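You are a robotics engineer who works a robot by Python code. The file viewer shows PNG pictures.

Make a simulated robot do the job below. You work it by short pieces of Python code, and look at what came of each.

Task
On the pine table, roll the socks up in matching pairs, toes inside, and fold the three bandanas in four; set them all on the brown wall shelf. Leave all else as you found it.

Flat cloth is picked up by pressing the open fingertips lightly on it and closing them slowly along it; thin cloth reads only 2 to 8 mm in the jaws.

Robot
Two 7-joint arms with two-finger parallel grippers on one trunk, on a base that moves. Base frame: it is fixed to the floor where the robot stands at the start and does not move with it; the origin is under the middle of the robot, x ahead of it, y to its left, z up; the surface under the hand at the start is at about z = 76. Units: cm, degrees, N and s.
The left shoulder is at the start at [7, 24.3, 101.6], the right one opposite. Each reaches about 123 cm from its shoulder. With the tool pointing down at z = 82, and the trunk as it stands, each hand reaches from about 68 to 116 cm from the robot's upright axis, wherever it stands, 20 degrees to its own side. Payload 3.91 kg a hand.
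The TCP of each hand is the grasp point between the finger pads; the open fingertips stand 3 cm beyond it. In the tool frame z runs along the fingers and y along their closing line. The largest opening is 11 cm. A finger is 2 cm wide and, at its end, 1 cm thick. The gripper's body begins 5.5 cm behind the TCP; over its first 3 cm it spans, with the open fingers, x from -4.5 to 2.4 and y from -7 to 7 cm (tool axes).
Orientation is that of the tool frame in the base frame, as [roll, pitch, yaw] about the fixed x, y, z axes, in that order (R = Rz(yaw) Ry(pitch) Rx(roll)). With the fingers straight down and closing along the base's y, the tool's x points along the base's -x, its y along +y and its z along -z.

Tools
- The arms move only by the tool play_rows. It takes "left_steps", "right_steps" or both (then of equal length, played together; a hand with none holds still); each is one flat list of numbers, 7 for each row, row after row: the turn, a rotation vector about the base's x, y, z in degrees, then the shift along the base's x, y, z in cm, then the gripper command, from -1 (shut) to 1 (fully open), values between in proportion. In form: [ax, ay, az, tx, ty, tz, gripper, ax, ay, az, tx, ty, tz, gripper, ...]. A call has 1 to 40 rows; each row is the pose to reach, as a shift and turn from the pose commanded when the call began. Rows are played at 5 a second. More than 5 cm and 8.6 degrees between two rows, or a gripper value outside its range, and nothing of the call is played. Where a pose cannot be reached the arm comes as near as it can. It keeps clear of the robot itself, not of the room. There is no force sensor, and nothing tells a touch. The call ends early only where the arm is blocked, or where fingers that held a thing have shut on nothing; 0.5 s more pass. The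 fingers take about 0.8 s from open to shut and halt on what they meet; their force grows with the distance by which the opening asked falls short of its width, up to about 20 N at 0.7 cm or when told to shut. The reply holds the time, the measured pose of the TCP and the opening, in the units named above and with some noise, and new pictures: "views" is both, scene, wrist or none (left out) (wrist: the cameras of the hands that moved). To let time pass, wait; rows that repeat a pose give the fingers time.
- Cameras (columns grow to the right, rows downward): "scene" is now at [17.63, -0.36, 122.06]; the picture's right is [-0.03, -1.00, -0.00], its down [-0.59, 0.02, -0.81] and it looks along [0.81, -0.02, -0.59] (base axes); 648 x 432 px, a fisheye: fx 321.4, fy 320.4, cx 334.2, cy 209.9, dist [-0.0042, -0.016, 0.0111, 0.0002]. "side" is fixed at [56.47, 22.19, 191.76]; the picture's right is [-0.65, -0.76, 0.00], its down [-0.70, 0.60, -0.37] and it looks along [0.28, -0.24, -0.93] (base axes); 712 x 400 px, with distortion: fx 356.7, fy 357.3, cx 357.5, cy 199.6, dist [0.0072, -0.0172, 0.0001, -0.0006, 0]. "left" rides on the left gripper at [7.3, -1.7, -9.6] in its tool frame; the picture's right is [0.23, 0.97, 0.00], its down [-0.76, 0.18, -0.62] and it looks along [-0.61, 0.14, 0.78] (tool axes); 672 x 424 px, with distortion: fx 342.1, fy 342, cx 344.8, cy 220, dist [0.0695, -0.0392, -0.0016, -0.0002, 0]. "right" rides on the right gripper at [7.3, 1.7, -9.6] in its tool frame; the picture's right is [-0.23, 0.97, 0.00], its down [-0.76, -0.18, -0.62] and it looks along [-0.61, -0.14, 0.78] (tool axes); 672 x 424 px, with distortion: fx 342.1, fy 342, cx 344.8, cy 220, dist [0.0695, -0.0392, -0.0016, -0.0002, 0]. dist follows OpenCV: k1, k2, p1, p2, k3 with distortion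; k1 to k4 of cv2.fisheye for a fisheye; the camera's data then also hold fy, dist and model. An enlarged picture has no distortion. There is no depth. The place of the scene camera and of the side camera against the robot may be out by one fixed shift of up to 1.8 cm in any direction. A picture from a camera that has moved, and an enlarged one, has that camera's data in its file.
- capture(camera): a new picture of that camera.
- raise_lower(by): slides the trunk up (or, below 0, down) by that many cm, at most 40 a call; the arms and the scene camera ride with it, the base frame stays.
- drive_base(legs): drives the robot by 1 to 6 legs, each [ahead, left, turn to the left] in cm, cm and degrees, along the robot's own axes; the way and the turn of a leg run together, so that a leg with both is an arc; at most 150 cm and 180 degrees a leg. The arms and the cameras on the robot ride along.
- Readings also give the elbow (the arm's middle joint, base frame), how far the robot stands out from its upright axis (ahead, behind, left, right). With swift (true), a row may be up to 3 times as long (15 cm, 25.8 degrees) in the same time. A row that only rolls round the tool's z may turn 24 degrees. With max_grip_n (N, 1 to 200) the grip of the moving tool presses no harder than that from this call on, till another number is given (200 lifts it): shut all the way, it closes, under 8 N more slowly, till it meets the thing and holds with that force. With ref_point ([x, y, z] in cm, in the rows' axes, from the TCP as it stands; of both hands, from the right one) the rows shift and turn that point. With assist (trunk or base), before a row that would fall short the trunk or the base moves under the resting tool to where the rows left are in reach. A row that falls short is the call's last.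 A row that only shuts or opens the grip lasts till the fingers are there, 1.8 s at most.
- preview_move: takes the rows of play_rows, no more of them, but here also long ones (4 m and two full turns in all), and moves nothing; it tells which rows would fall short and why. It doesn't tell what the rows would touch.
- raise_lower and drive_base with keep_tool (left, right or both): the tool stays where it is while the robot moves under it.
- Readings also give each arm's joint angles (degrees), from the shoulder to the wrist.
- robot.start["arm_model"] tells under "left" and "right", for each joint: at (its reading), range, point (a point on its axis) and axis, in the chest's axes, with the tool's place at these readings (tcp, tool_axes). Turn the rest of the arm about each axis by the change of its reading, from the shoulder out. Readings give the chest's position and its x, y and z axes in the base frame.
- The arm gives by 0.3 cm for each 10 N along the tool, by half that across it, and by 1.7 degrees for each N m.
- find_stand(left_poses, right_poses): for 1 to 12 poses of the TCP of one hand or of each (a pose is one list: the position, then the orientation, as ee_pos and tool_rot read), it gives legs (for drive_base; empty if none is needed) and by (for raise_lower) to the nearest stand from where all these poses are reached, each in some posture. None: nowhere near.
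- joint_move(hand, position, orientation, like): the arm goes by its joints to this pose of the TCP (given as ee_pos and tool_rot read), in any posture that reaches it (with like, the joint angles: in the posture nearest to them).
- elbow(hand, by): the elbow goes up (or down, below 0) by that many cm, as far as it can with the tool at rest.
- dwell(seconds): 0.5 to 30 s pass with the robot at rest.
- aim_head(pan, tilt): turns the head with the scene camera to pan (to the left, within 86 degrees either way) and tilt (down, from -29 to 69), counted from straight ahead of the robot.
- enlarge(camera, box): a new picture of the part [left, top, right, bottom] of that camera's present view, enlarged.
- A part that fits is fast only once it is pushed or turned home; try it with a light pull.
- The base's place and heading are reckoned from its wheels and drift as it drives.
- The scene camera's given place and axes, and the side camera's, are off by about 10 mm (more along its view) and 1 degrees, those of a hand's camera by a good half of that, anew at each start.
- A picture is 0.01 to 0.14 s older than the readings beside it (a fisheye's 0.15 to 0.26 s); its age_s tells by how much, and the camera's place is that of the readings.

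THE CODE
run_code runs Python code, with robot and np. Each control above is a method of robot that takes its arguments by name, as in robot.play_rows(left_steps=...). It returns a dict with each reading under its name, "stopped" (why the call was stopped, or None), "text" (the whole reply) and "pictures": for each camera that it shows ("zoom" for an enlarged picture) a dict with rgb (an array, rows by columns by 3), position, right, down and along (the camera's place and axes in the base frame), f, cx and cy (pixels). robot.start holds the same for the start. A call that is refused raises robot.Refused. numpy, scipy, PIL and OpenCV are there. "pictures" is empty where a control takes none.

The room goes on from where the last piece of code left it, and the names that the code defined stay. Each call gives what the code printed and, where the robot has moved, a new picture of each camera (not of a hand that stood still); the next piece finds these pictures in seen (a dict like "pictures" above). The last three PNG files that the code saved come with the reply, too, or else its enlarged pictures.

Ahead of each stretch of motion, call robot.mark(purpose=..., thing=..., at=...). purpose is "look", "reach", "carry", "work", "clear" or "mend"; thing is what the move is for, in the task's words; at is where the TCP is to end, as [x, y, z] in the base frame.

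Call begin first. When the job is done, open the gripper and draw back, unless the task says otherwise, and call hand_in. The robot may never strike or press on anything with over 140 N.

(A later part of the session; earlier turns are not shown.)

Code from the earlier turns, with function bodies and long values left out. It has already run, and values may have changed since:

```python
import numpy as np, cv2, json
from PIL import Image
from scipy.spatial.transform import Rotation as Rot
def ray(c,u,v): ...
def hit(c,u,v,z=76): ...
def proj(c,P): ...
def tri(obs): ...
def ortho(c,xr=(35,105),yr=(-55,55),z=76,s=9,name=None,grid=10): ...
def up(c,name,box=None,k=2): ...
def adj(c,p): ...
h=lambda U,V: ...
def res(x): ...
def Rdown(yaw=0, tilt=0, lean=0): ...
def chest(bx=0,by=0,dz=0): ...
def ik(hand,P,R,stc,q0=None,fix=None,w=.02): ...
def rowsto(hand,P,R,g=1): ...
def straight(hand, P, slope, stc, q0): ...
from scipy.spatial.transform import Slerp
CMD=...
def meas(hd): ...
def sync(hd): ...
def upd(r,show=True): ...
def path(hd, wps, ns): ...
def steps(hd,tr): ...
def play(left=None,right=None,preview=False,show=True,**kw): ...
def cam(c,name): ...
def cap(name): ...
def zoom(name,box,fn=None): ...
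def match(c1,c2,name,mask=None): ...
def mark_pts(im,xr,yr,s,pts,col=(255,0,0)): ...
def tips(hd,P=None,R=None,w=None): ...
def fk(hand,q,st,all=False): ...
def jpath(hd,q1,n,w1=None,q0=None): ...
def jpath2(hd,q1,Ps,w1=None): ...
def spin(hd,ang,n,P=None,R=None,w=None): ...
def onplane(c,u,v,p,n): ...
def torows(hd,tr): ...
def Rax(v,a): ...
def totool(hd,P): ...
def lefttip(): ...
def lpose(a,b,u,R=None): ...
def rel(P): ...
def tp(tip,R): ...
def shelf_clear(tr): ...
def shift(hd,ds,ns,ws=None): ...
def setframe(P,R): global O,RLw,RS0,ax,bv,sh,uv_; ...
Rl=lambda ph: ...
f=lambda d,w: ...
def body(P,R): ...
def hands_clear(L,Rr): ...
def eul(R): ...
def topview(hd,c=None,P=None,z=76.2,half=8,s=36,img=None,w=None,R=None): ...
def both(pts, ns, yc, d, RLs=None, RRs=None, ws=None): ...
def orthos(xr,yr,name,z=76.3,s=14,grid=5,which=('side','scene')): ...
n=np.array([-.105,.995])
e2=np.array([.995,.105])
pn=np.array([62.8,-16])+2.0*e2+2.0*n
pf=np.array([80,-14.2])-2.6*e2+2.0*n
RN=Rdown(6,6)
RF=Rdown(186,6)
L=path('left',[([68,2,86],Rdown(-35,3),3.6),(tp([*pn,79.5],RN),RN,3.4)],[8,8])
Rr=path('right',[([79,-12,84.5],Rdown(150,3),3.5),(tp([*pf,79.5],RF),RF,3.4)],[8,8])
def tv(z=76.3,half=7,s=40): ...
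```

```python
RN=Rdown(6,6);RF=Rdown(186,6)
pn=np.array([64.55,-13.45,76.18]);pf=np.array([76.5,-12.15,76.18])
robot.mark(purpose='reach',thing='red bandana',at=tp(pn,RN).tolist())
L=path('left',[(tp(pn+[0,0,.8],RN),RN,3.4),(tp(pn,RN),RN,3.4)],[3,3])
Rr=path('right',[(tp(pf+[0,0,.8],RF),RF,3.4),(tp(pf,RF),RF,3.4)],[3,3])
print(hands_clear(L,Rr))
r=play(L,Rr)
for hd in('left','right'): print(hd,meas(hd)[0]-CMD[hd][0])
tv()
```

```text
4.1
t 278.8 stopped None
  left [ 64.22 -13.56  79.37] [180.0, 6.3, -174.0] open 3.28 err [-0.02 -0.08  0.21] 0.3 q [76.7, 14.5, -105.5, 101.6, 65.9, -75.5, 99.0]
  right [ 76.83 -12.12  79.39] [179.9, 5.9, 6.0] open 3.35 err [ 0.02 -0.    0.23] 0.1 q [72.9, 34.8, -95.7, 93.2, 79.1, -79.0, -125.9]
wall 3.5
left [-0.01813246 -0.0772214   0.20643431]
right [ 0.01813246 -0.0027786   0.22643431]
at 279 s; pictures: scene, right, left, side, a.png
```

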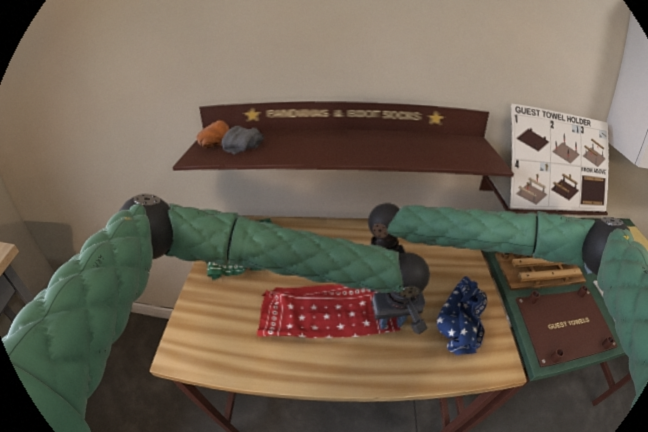

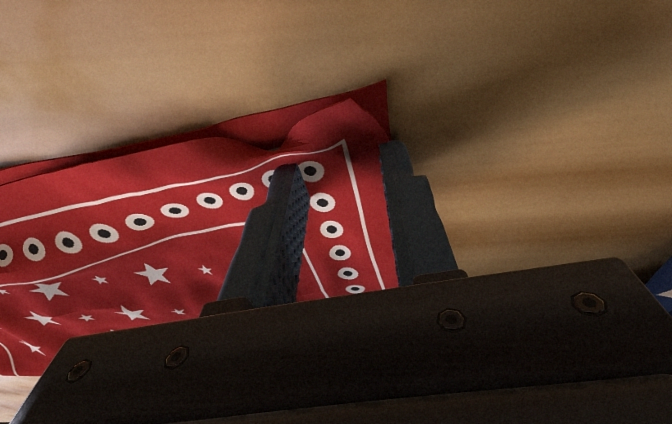

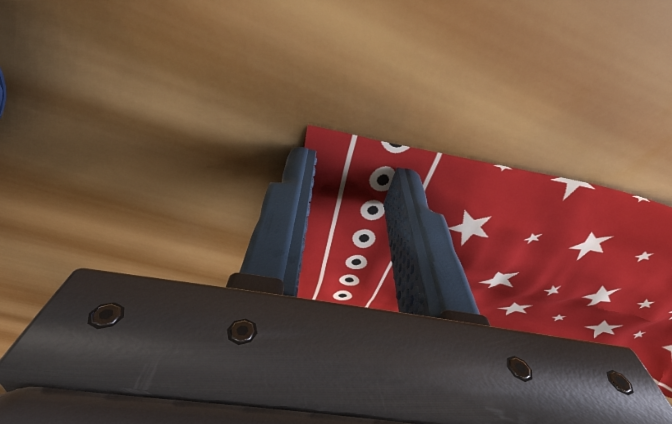

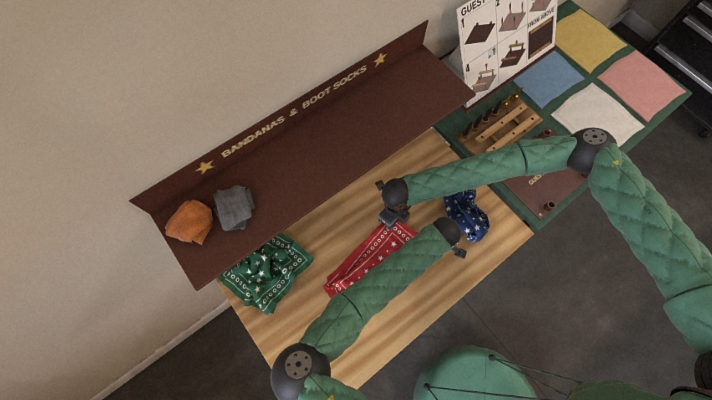

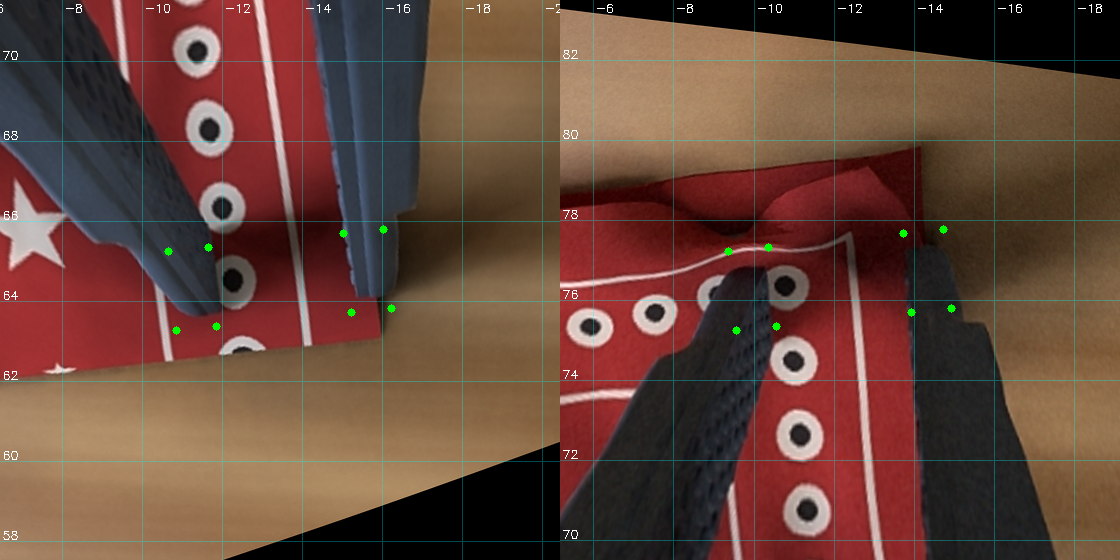

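```python
robot.mark(purpose='work',thing='red bandana',at=CMD['left'][0].tolist())
L=shift('left',[[0,0,0]],[7],[0]);Rr=shift('right',[[0,0,0]],[7],[0])
r=play(L,Rr)
tv()
```

```text
t 285.6 stopped None
  left [ 64.27 -13.58  79.39] [180.0, 6.1, -174.2] open 0.0 err [ 0.03 -0.1   0.23] 0.2 q [76.6, 14.5, -105.3, 101.4, 66.2, -75.5, 98.6]
  right [ 76.91 -12.11  79.37] [179.8, 6.0, 6.3] open 0.0 err [0.1  0.01 0.21] 0.4 q [72.9, 34.7, -95.6, 93.0, 79.1, -79.2, -126.4]
wall 25.1
at 286 s; pictures: scene, right, left, side, a.png
```

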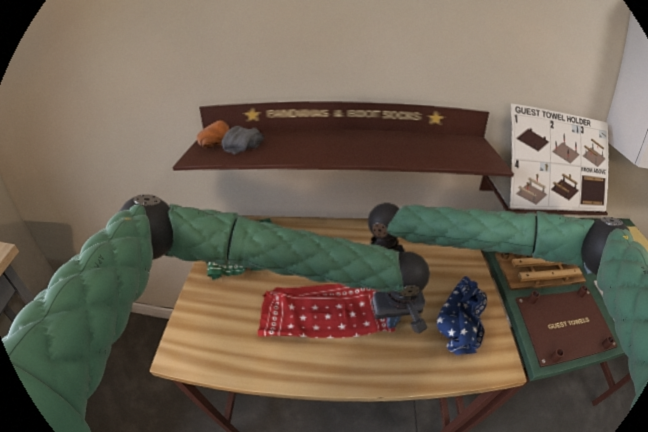

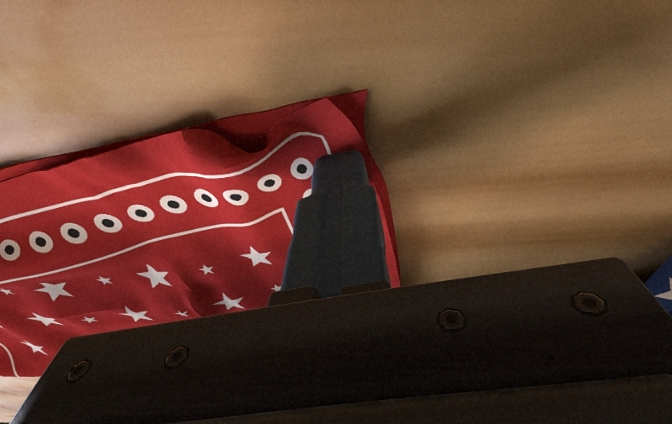

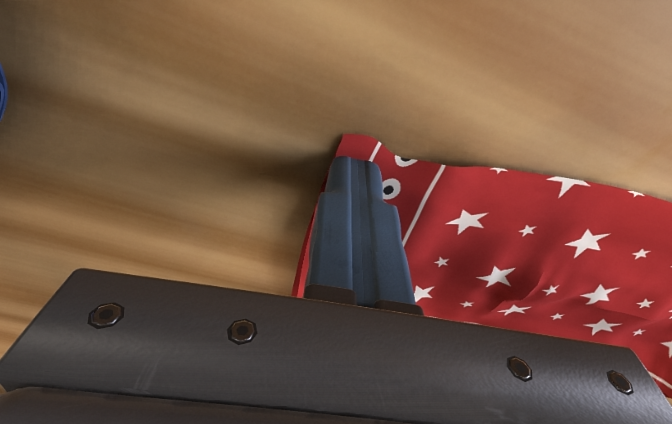

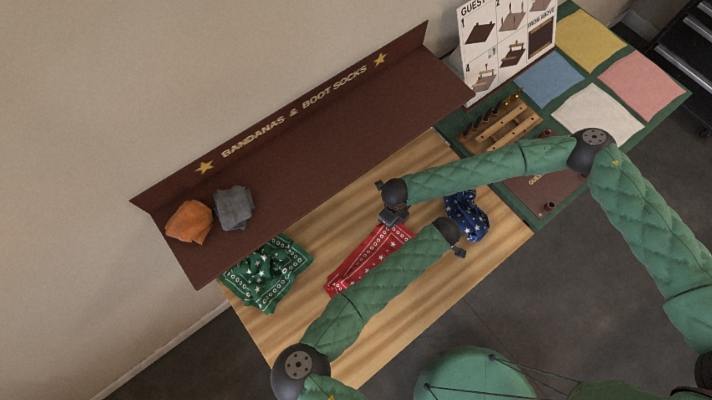

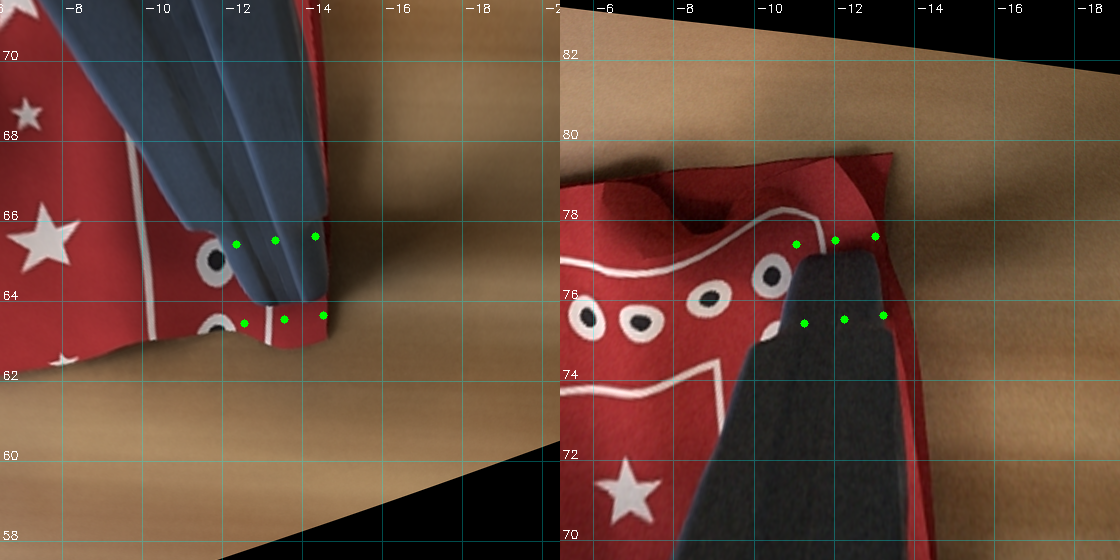

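```python
pn=np.array([64.5,-11.9,77.4]);pf=np.array([76.4,-10.6,77.4])
robot.mark(purpose='mend',thing='red bandana',at=tp(pn,RN).tolist())
L=path('left',[(CMD['left'][0]+[0,.1,1.0],RN,0),(tp(pn,RN),RN,5.2)],[2,3])
Rr=path('right',[(CMD['right'][0]+[0,.1,1.0],RF,0),(tp(pf,RF),RF,5.2)],[2,3])
r=play(L,Rr)
tv()
```

```text
t 287.1 stopped None
  left [ 64.15 -12.    80.4 ] [179.9, 6.0, -174.2] open 5.19 err [-0.04 -0.07  0.02] 0.2 q [77.6, 16.2, -105.5, 103.5, 66.7, -75.7, 98.7]
  right [ 76.75 -10.63  80.43] [180.0, 6.1, 6.3] open 5.19 err [ 0.04 -0.06  0.05] 0.3 q [73.8, 33.8, -95.8, 93.6, 79.9, -79.6, -125.0]
wall 5.3
at 287 s; pictures: scene, right, left, side, a.png
```

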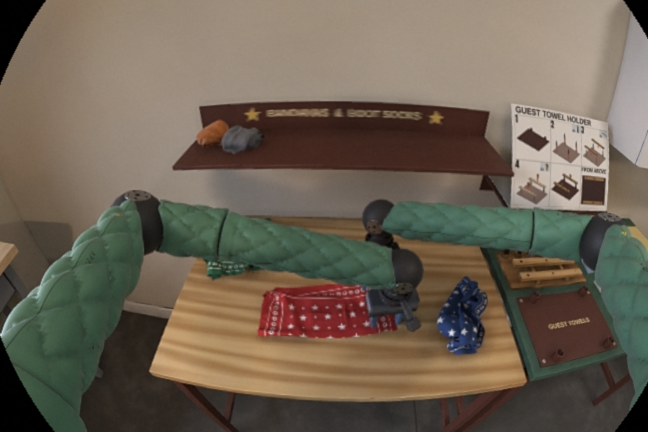

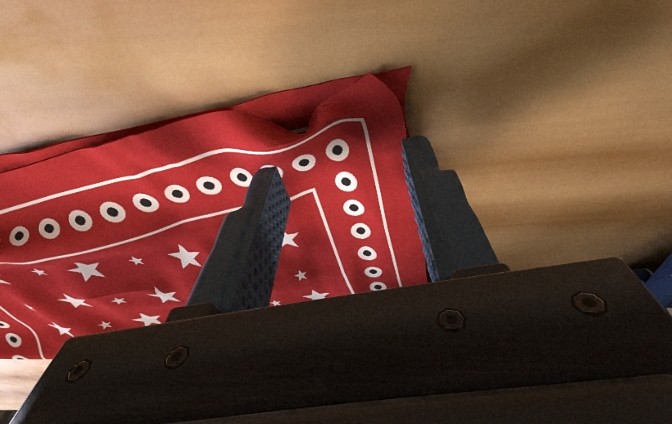

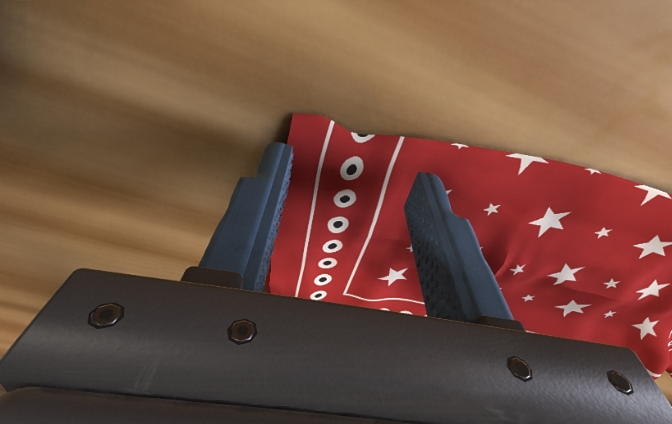

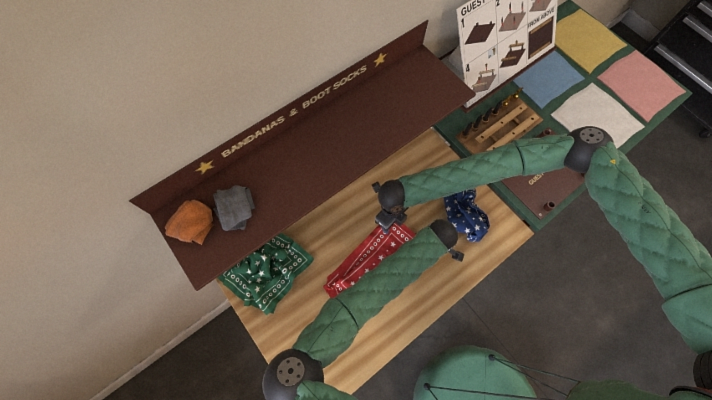

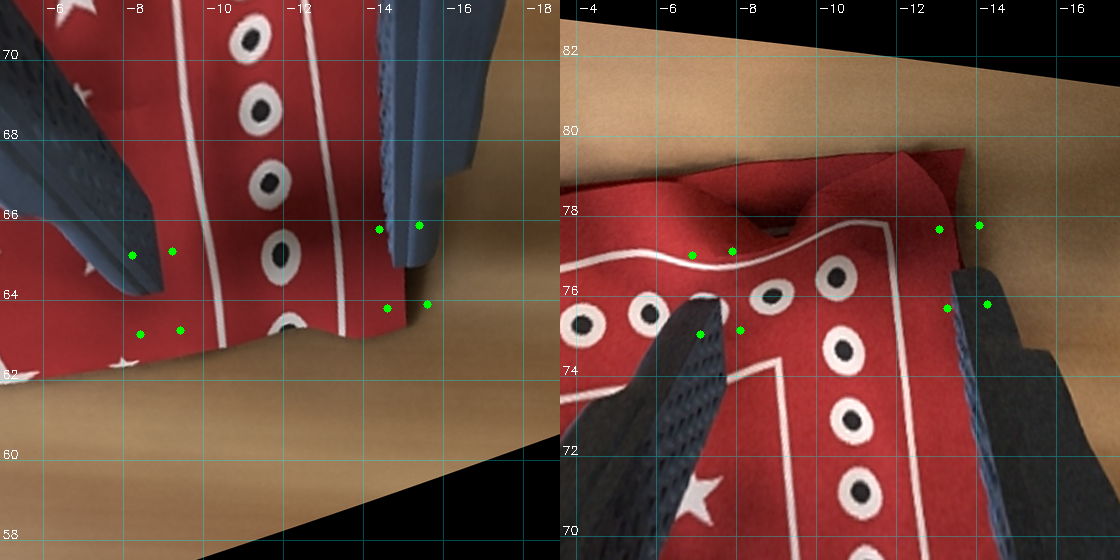

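```python
pn=np.array([64.6,-11.4,76.1]);pf=np.array([76.2,-9.95,76.1])
robot.mark(purpose='mend',thing='red bandana',at=tp(pn,RN).tolist())
L=path('left',[(tp(pn+[0,0,.5],RN),RN,5.2),(tp(pn,RN),RN,5.2),(None,None,0)],[2,2,9])
Rr=path('right',[(tp(pf+[0,0,.5],RF),RF,5.2),(tp(pf,RF),RF,5.2),(None,None,0)],[2,2,9])
r=play(L,Rr)
tv()
```

```text
t 291.6 stopped None
  left [ 64.31 -11.53  79.37] [-179.9, 5.9, -174.0] open 1.16 err [ 0.02 -0.1   0.29] 0.1 q [76.8, 16.6, -105.6, 102.9, 66.1, -75.1, 98.2]
  right [76.59 -9.93 79.35] [179.9, 6.1, 6.2] open 1.16 err [ 0.08 -0.01  0.27] 0.3 q [73.0, 33.0, -95.9, 92.8, 79.2, -79.2, -124.7]
wall 17.9
at 292 s; pictures: scene, right, left, side, a.png
```

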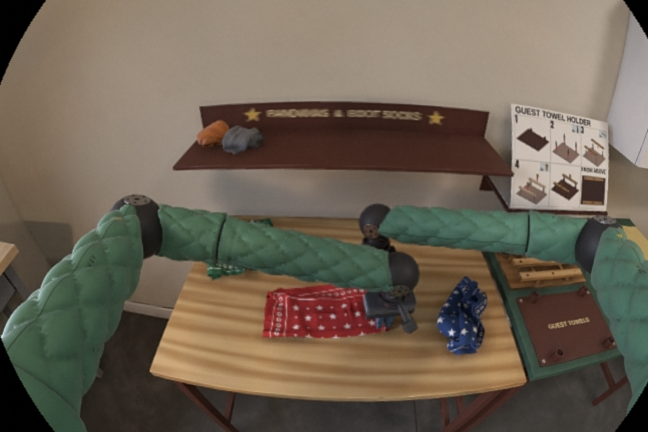

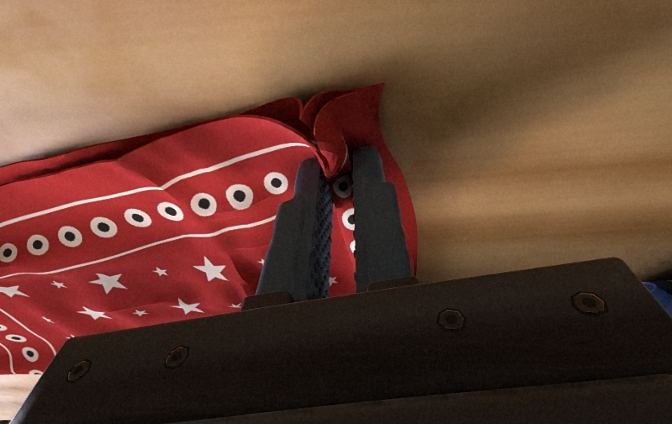

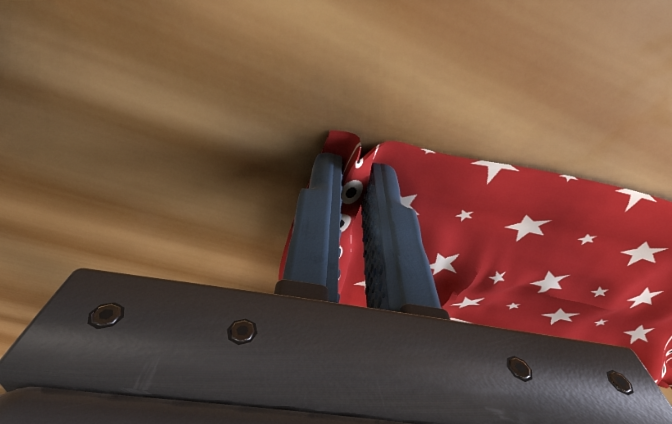

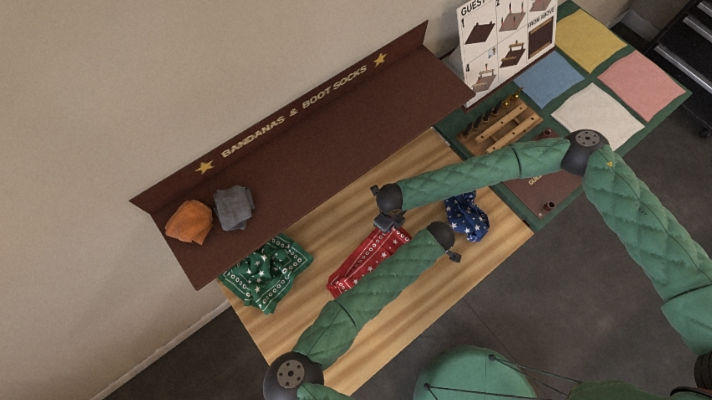

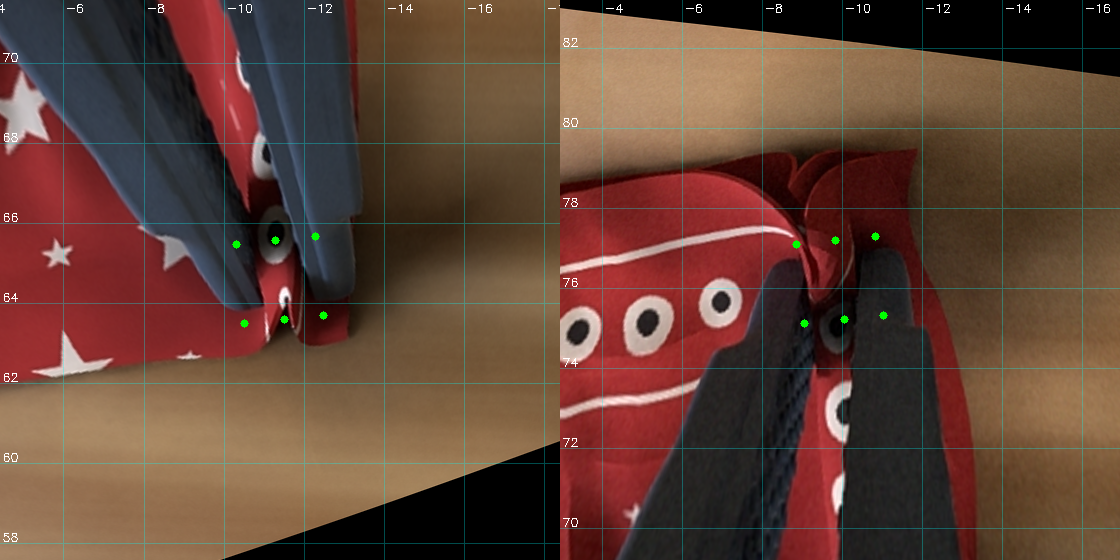

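```python
orthos((55,85),(-20,25),'b.png',s=22,which=('scene','side'))
print(robot.capture(camera='left')['text'][:600])
```

```text
taken
at 292 s; pictures: b.png
```

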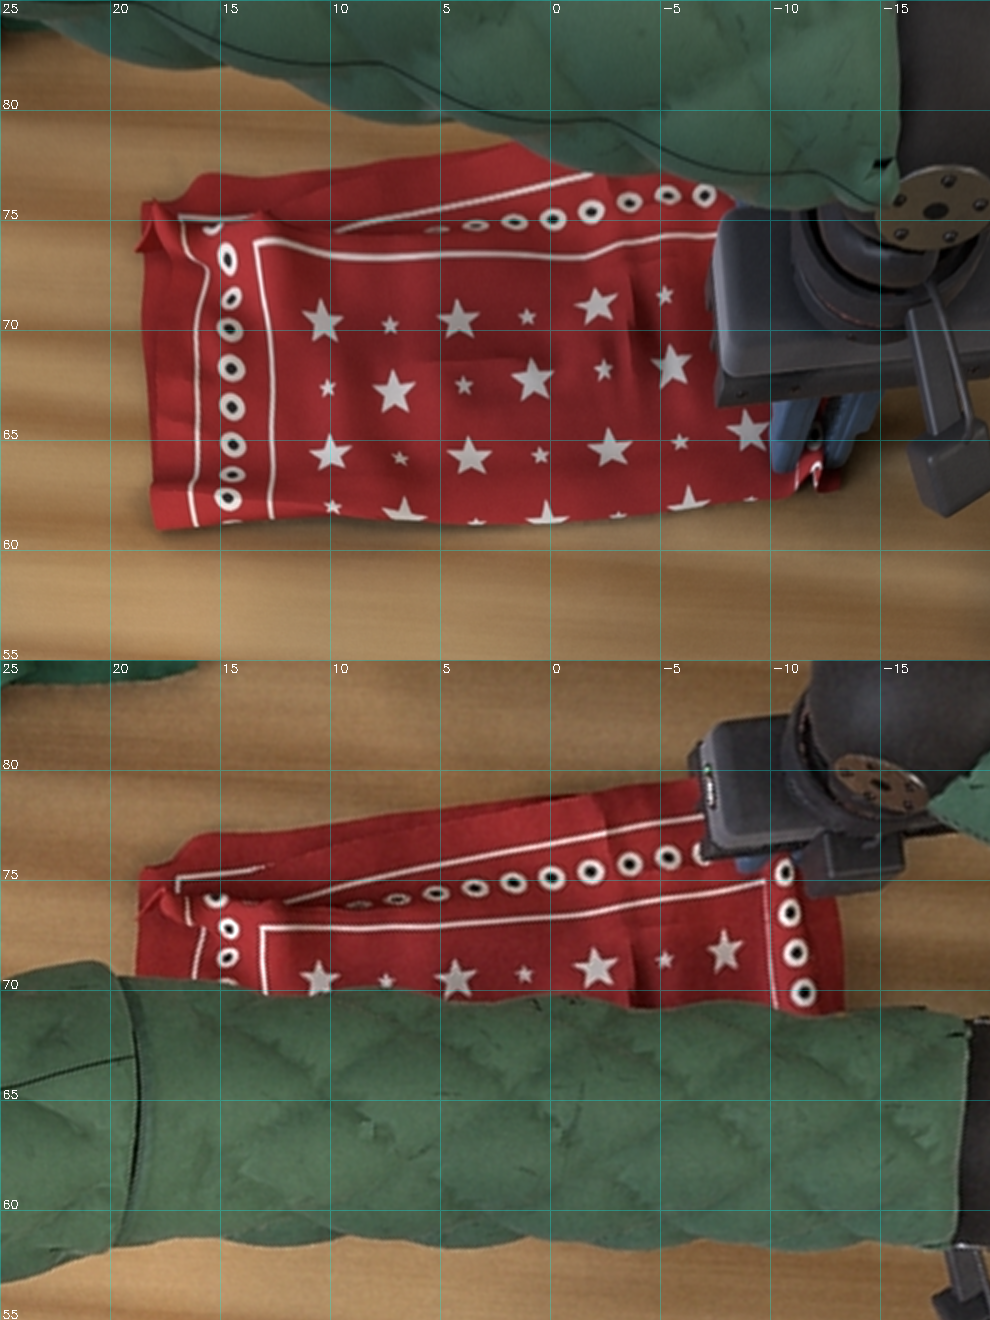

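```python
def arc(hd,p0,p1,h,R0,R1,n=14,zend=77.6):
    out=[];sl=Slerp([0,1],Rot.from_matrix([R0,R1]))
    for i in range(1,n+1):
        s=i/n;s=.35*s+.65*(3*s*s-2*s**3);a=np.pi*s
        u=(1-np.cos(a))/2;u=.75*u+.25*s
        t=p0+(p1-p0)*u;t[2]=p0[2]+(zend-p0[2])*s+h*np.sin(a)
        R=sl([u]).as_matrix()[0];out.append((tp(t,R),R,0))
    return out
RN1=Rdown(-2,6,-12);RF1=Rdown(178,6,12)
pn1=np.array([62.9,12.6,77.6]);pf1=np.array([74.6,12.2,77.6])
L=arc('left',pn.copy(),pn1,9.2,RN,RN1);Rr=arc('right',pf.copy(),pf1,8.8,RF,RF1)
print(hands_clear(L,Rr),shelf_clear(Rr));play(L,Rr,preview=True)
```

```text
3.8 3.1
{'left': [3.3, 1.9], 'right': [3.1, 1.9]} every row is in reach
at 292 s; pictures: scene, side
```

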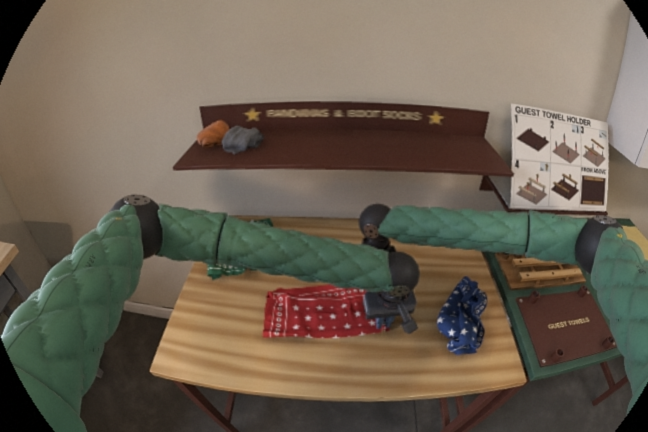

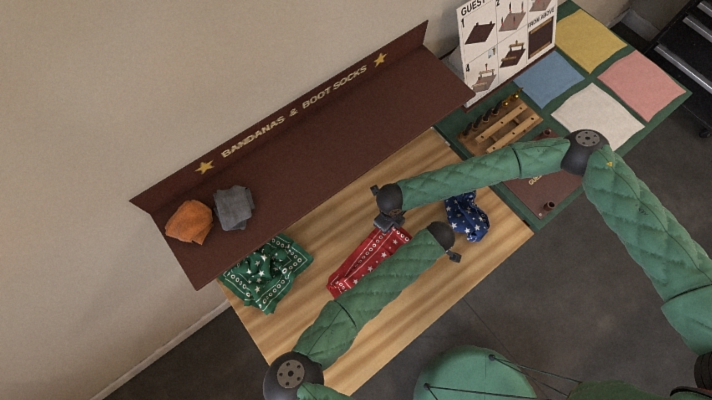

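```python
robot.mark(purpose='work',thing='red bandana',at=L[-1][0].tolist())
r=play(L,Rr)
tv(half=8,s=36)
orthos((55,85),(-15,25),'b.png',s=22,which=('scene','side'))
```

```text
t 295.6 stopped None
  left [62.61 13.19 80.5 ] [-168.1, 6.1, 179.3] open 1.14 err [ 0.   -0.04 -0.02] 0.3 q [76.3, 47.5, -105.9, 118.7, 64.6, -59.2, 76.1]
  right [74.98 12.8  80.51] [168.0, 6.0, -3.3] open 0.27 err [ 0.04 -0.01 -0.01] 0.2 q [75.0, 9.0, -98.6, 80.0, 79.5, -89.7, -104.0]
wall 19.4
at 296 s; pictures: scene, right, left, side, a.png, b.png
```

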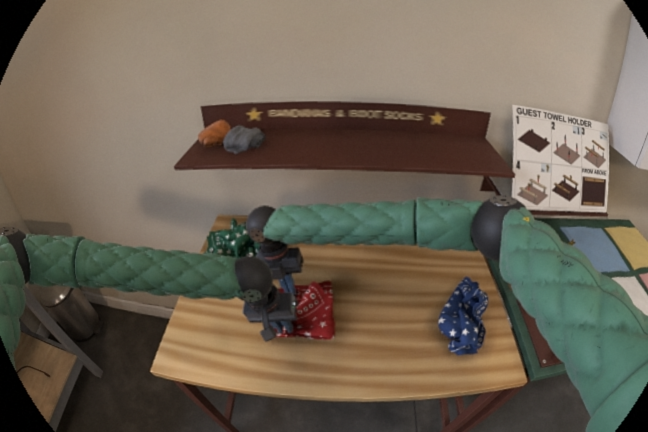

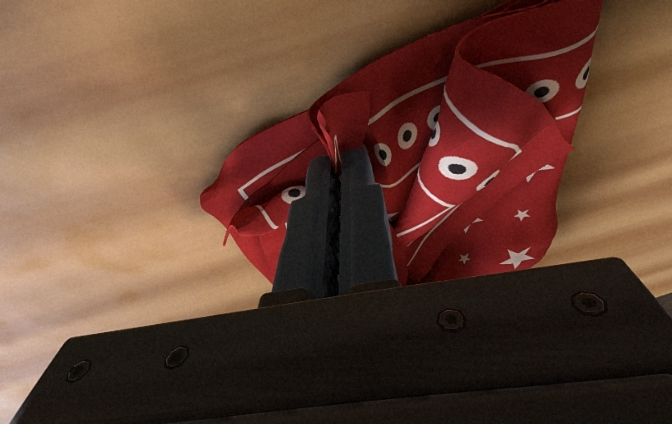

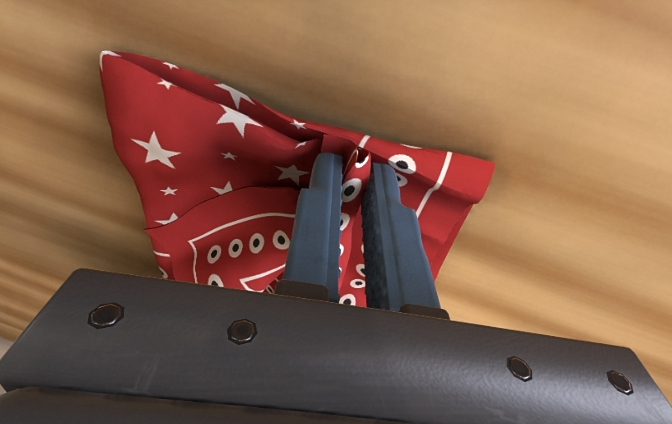

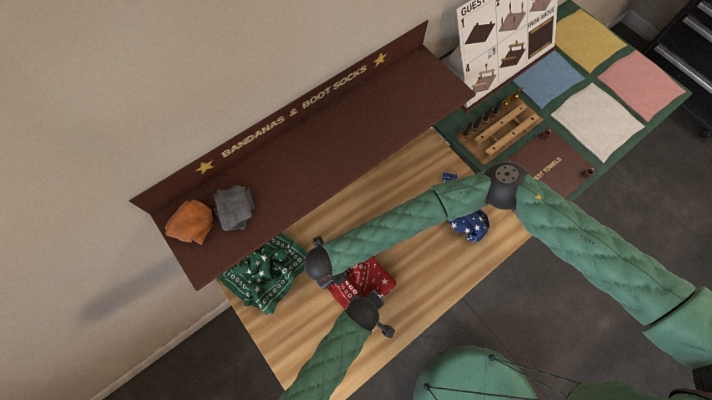

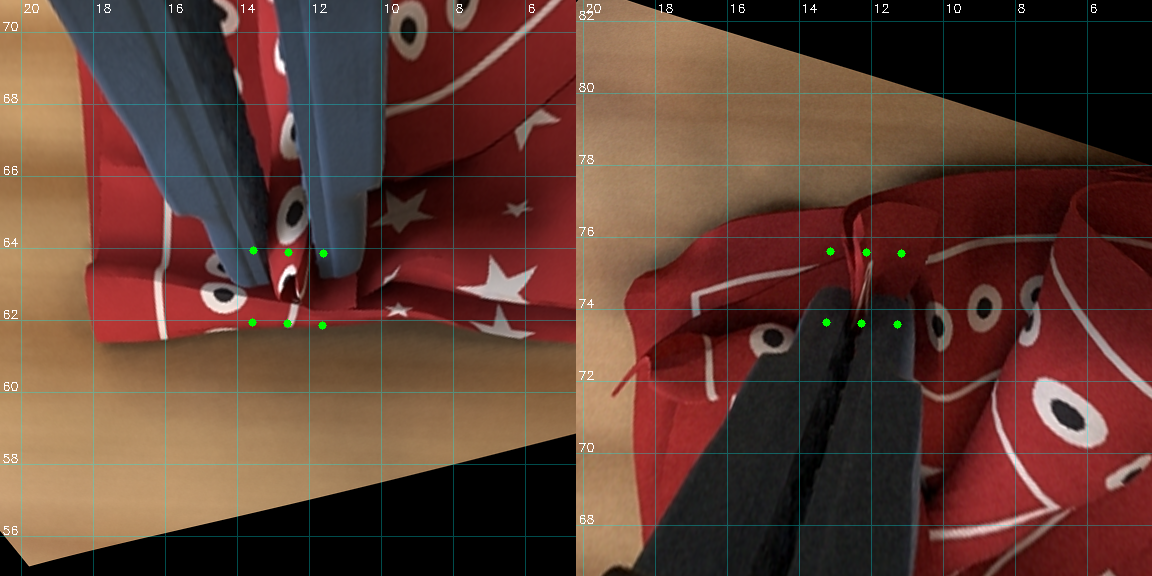

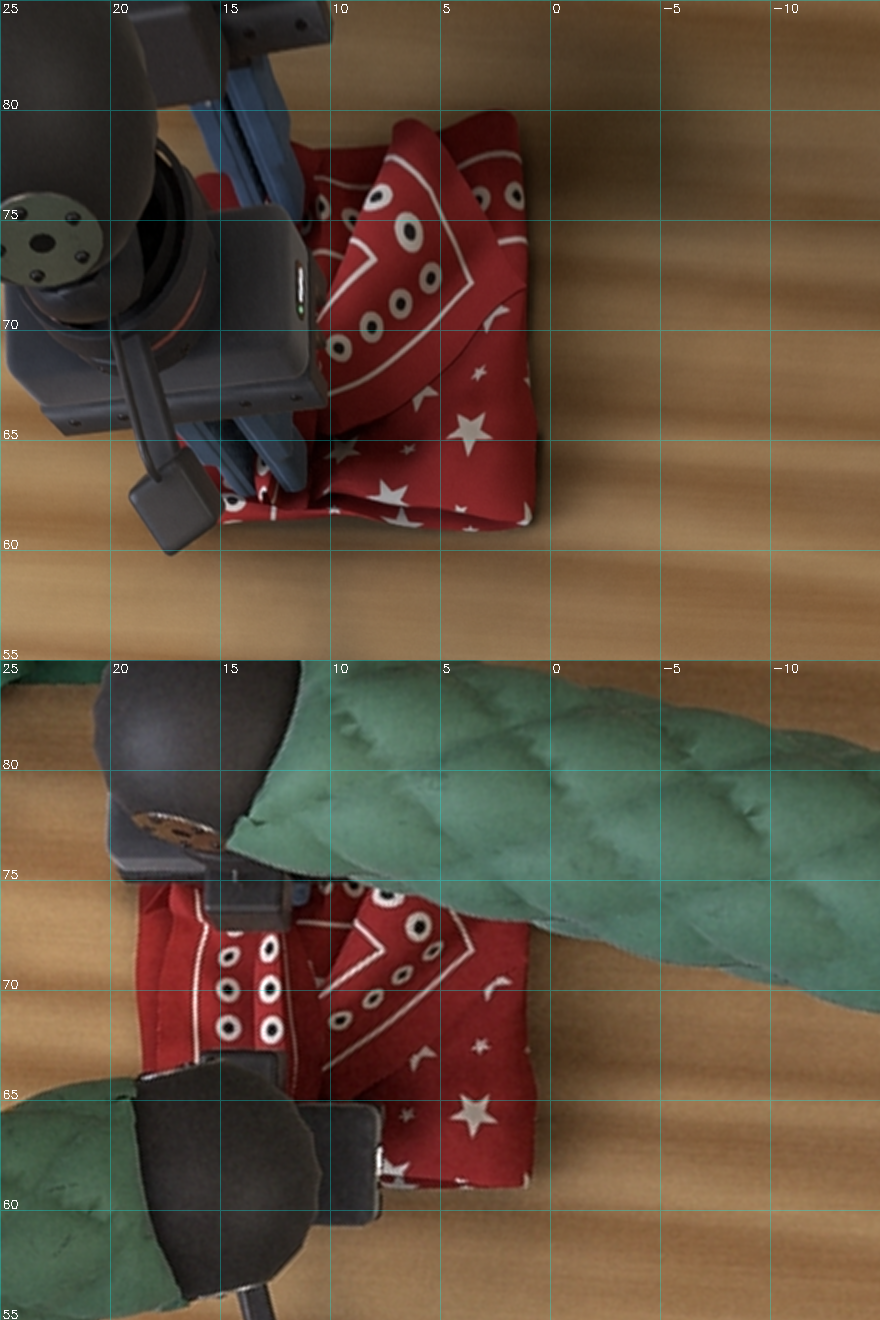

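```python
cR=cap('right');cL=cap('left')
zr=zoom('right',[380,0,660,280],'a.png')
cs=cap('scene');uv=proj(cs,[[58,22,76],[84,-3,80],[58,-3,76],[84,22,80]])
zs=zoom('scene',[uv[:,0].min(),uv[:,1].min(),uv[:,0].max(),uv[:,1].max()],'b.png')
zl=zoom('left',[80,30,400,310],'c.png')
print(tri([(cR,573,148),(cL,148,229)]),tri([(cR,520,152),(cL,191,241)]))
```

```text
(array([71.10182681,  1.60885128, 77.71874892]), [0.13, 0.13]) (array([71.58457611,  3.93669218, 77.25861739]), [0.1, 0.1])
at 296 s; pictures: a.png, b.png, c.png
```

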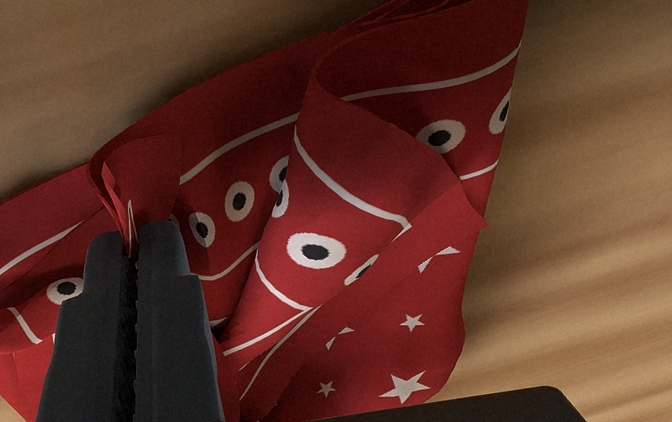

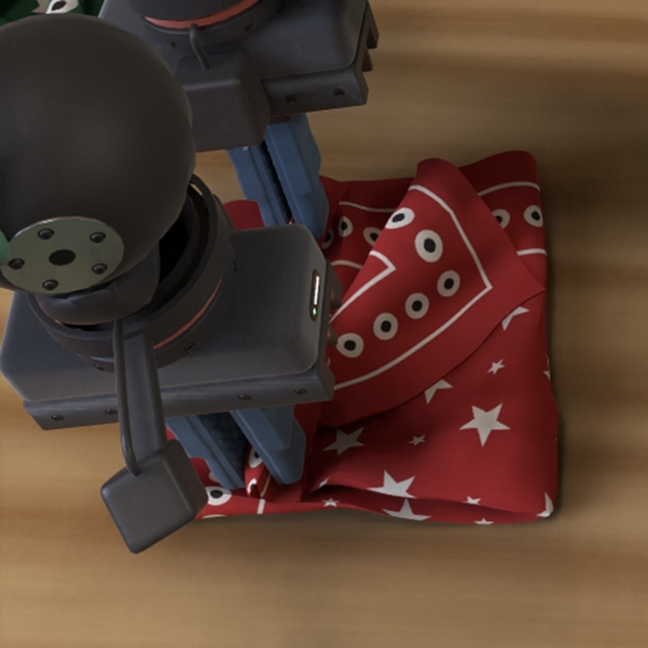

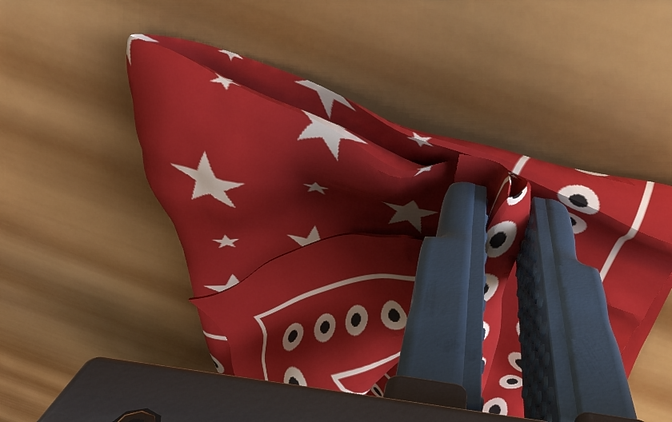

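```python
RS=Rdown(180,6,-32)
e0=np.array([76.6,1.2,80.6])
robot.mark(purpose='mend',thing='red bandana',at=tp(e0,RS).tolist())
Rr=path('right',[(tp([74.8,12.5,77.2],RF1),RF1,0),(tp([74.8,13.9,77.4],RF1),RF1,3.0),(tp([75.6,13.5,82],RF1),Rdown(178,6,6),3.0),(tp([77,6,83.5],RS),Rdown(180,6,-20),1),(tp(e0,RS),RS,0)],[2,3,3,5,4])
L=path('left',[(tp([62.9,12.7,76.9],RN1),RN1,0),(None,None,0)],[2,15])
print(hands_clear(L,Rr),shelf_clear(Rr));play(L,Rr,preview=True)
r=play(L,Rr)
orthos((55,85),(-15,25),'b.png',s=22,which=('scene','side'))
```

```text
3.9 2.6
{'left': [0.4, 0.0], 'right': [2.5, 5.2]} every row is in reach
t 299.5 stopped None
  left [62.63 13.25 79.8 ] [-168.0, 6.1, 179.3] open 1.14 err [ 0.02 -0.08 -0.02] 0.2 q [75.6, 47.6, -106.0, 118.1, 64.2, -58.6, 75.7]
  right [76.99 -0.46 83.12] [-148.2, 5.0, 3.4] open 0.0 err [ 0.08 -0.08 -0.01] 0.4 q [62.9, 33.5, -80.6, 93.0, 90.9, -62.3, -130.4]
wall 16.2
at 300 s; pictures: scene, right, left, side, b.png
```

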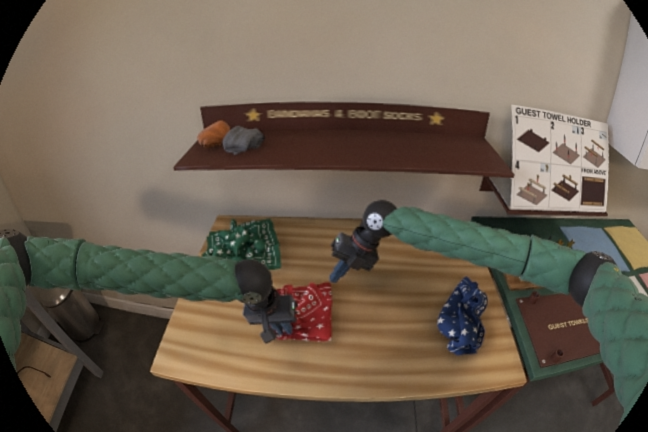

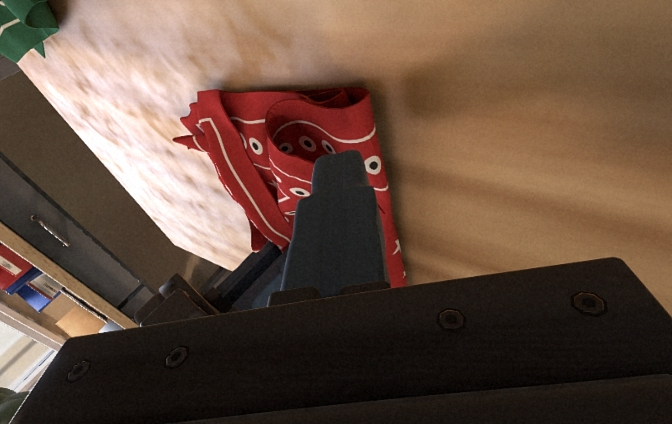

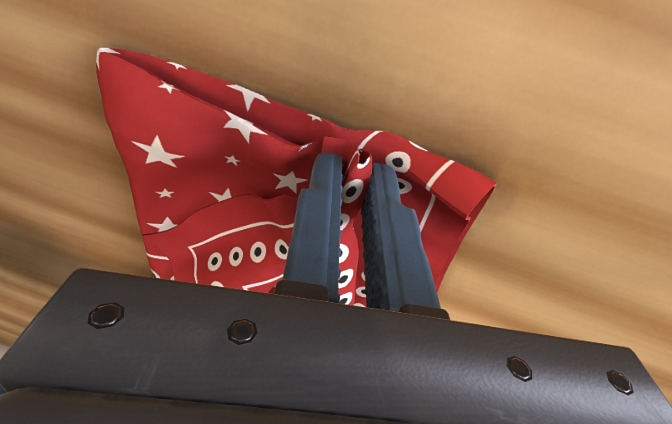

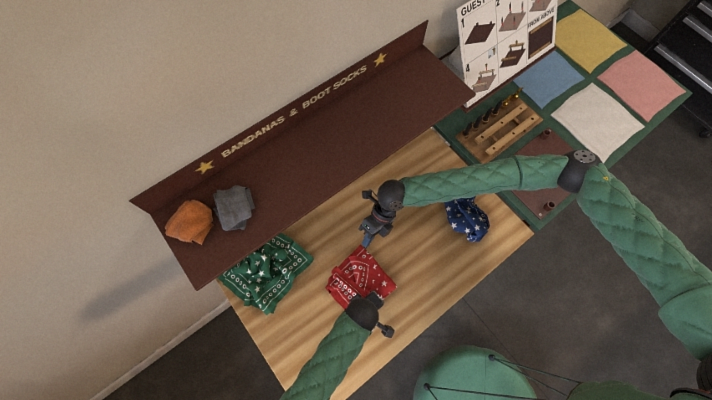

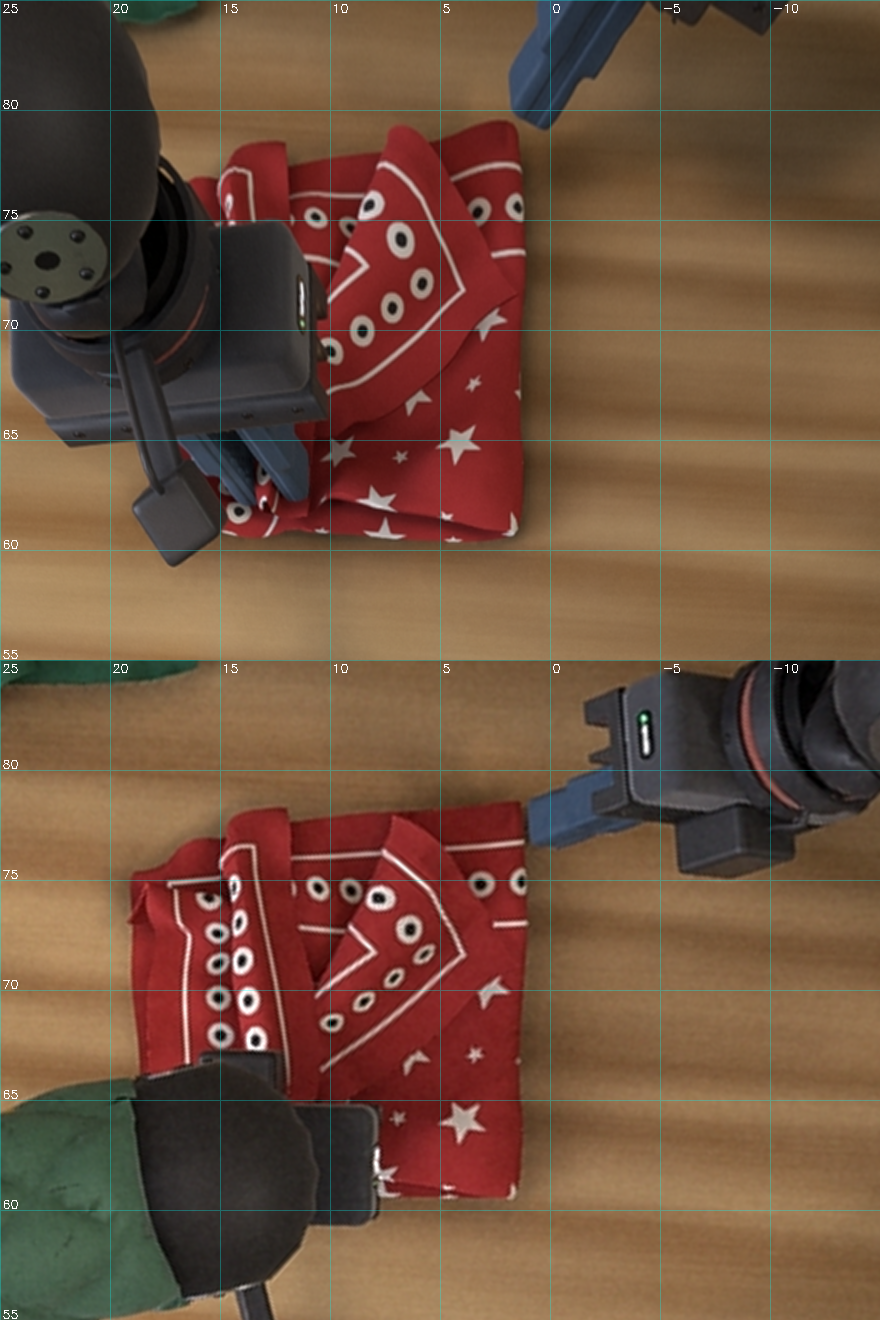

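```python
robot.mark(purpose='mend',thing='red bandana',at=tp([73.6,10.5,77.5],RS).tolist())
Rr=path('right',[(tp([76.3,3.2,78.0],RS),RS,0),(tp([74.9,6.0,77.45],RS),RS,0),(tp([73.6,10.5,77.5],RS),RS,0)],[4,4,5])
print(hands_clear([CMD['left']]*len(Rr),Rr))
r=play(None,Rr)
orthos((55,85),(-15,25),'b.png',s=22,which=('scene','side'))
```

```text
6.5
t 302.4 stopped None
  left [62.63 13.26 79.8 ] [-168.0, 6.1, 179.3] open 1.14 err [ 0.02 -0.07 -0.02] 0.2 q [75.6, 47.5, -106.0, 118.1, 64.2, -58.6, 75.8]
  right [73.97  8.93 80.03] [-147.7, 5.0, 3.5] open 0.0 err [ 0.06  0.01 -0.  ] 0.3 q [61.7, 26.3, -83.5, 91.8, 85.8, -58.8, -123.8]
wall 11.2
at 303 s; pictures: scene, right, side, b.png
```

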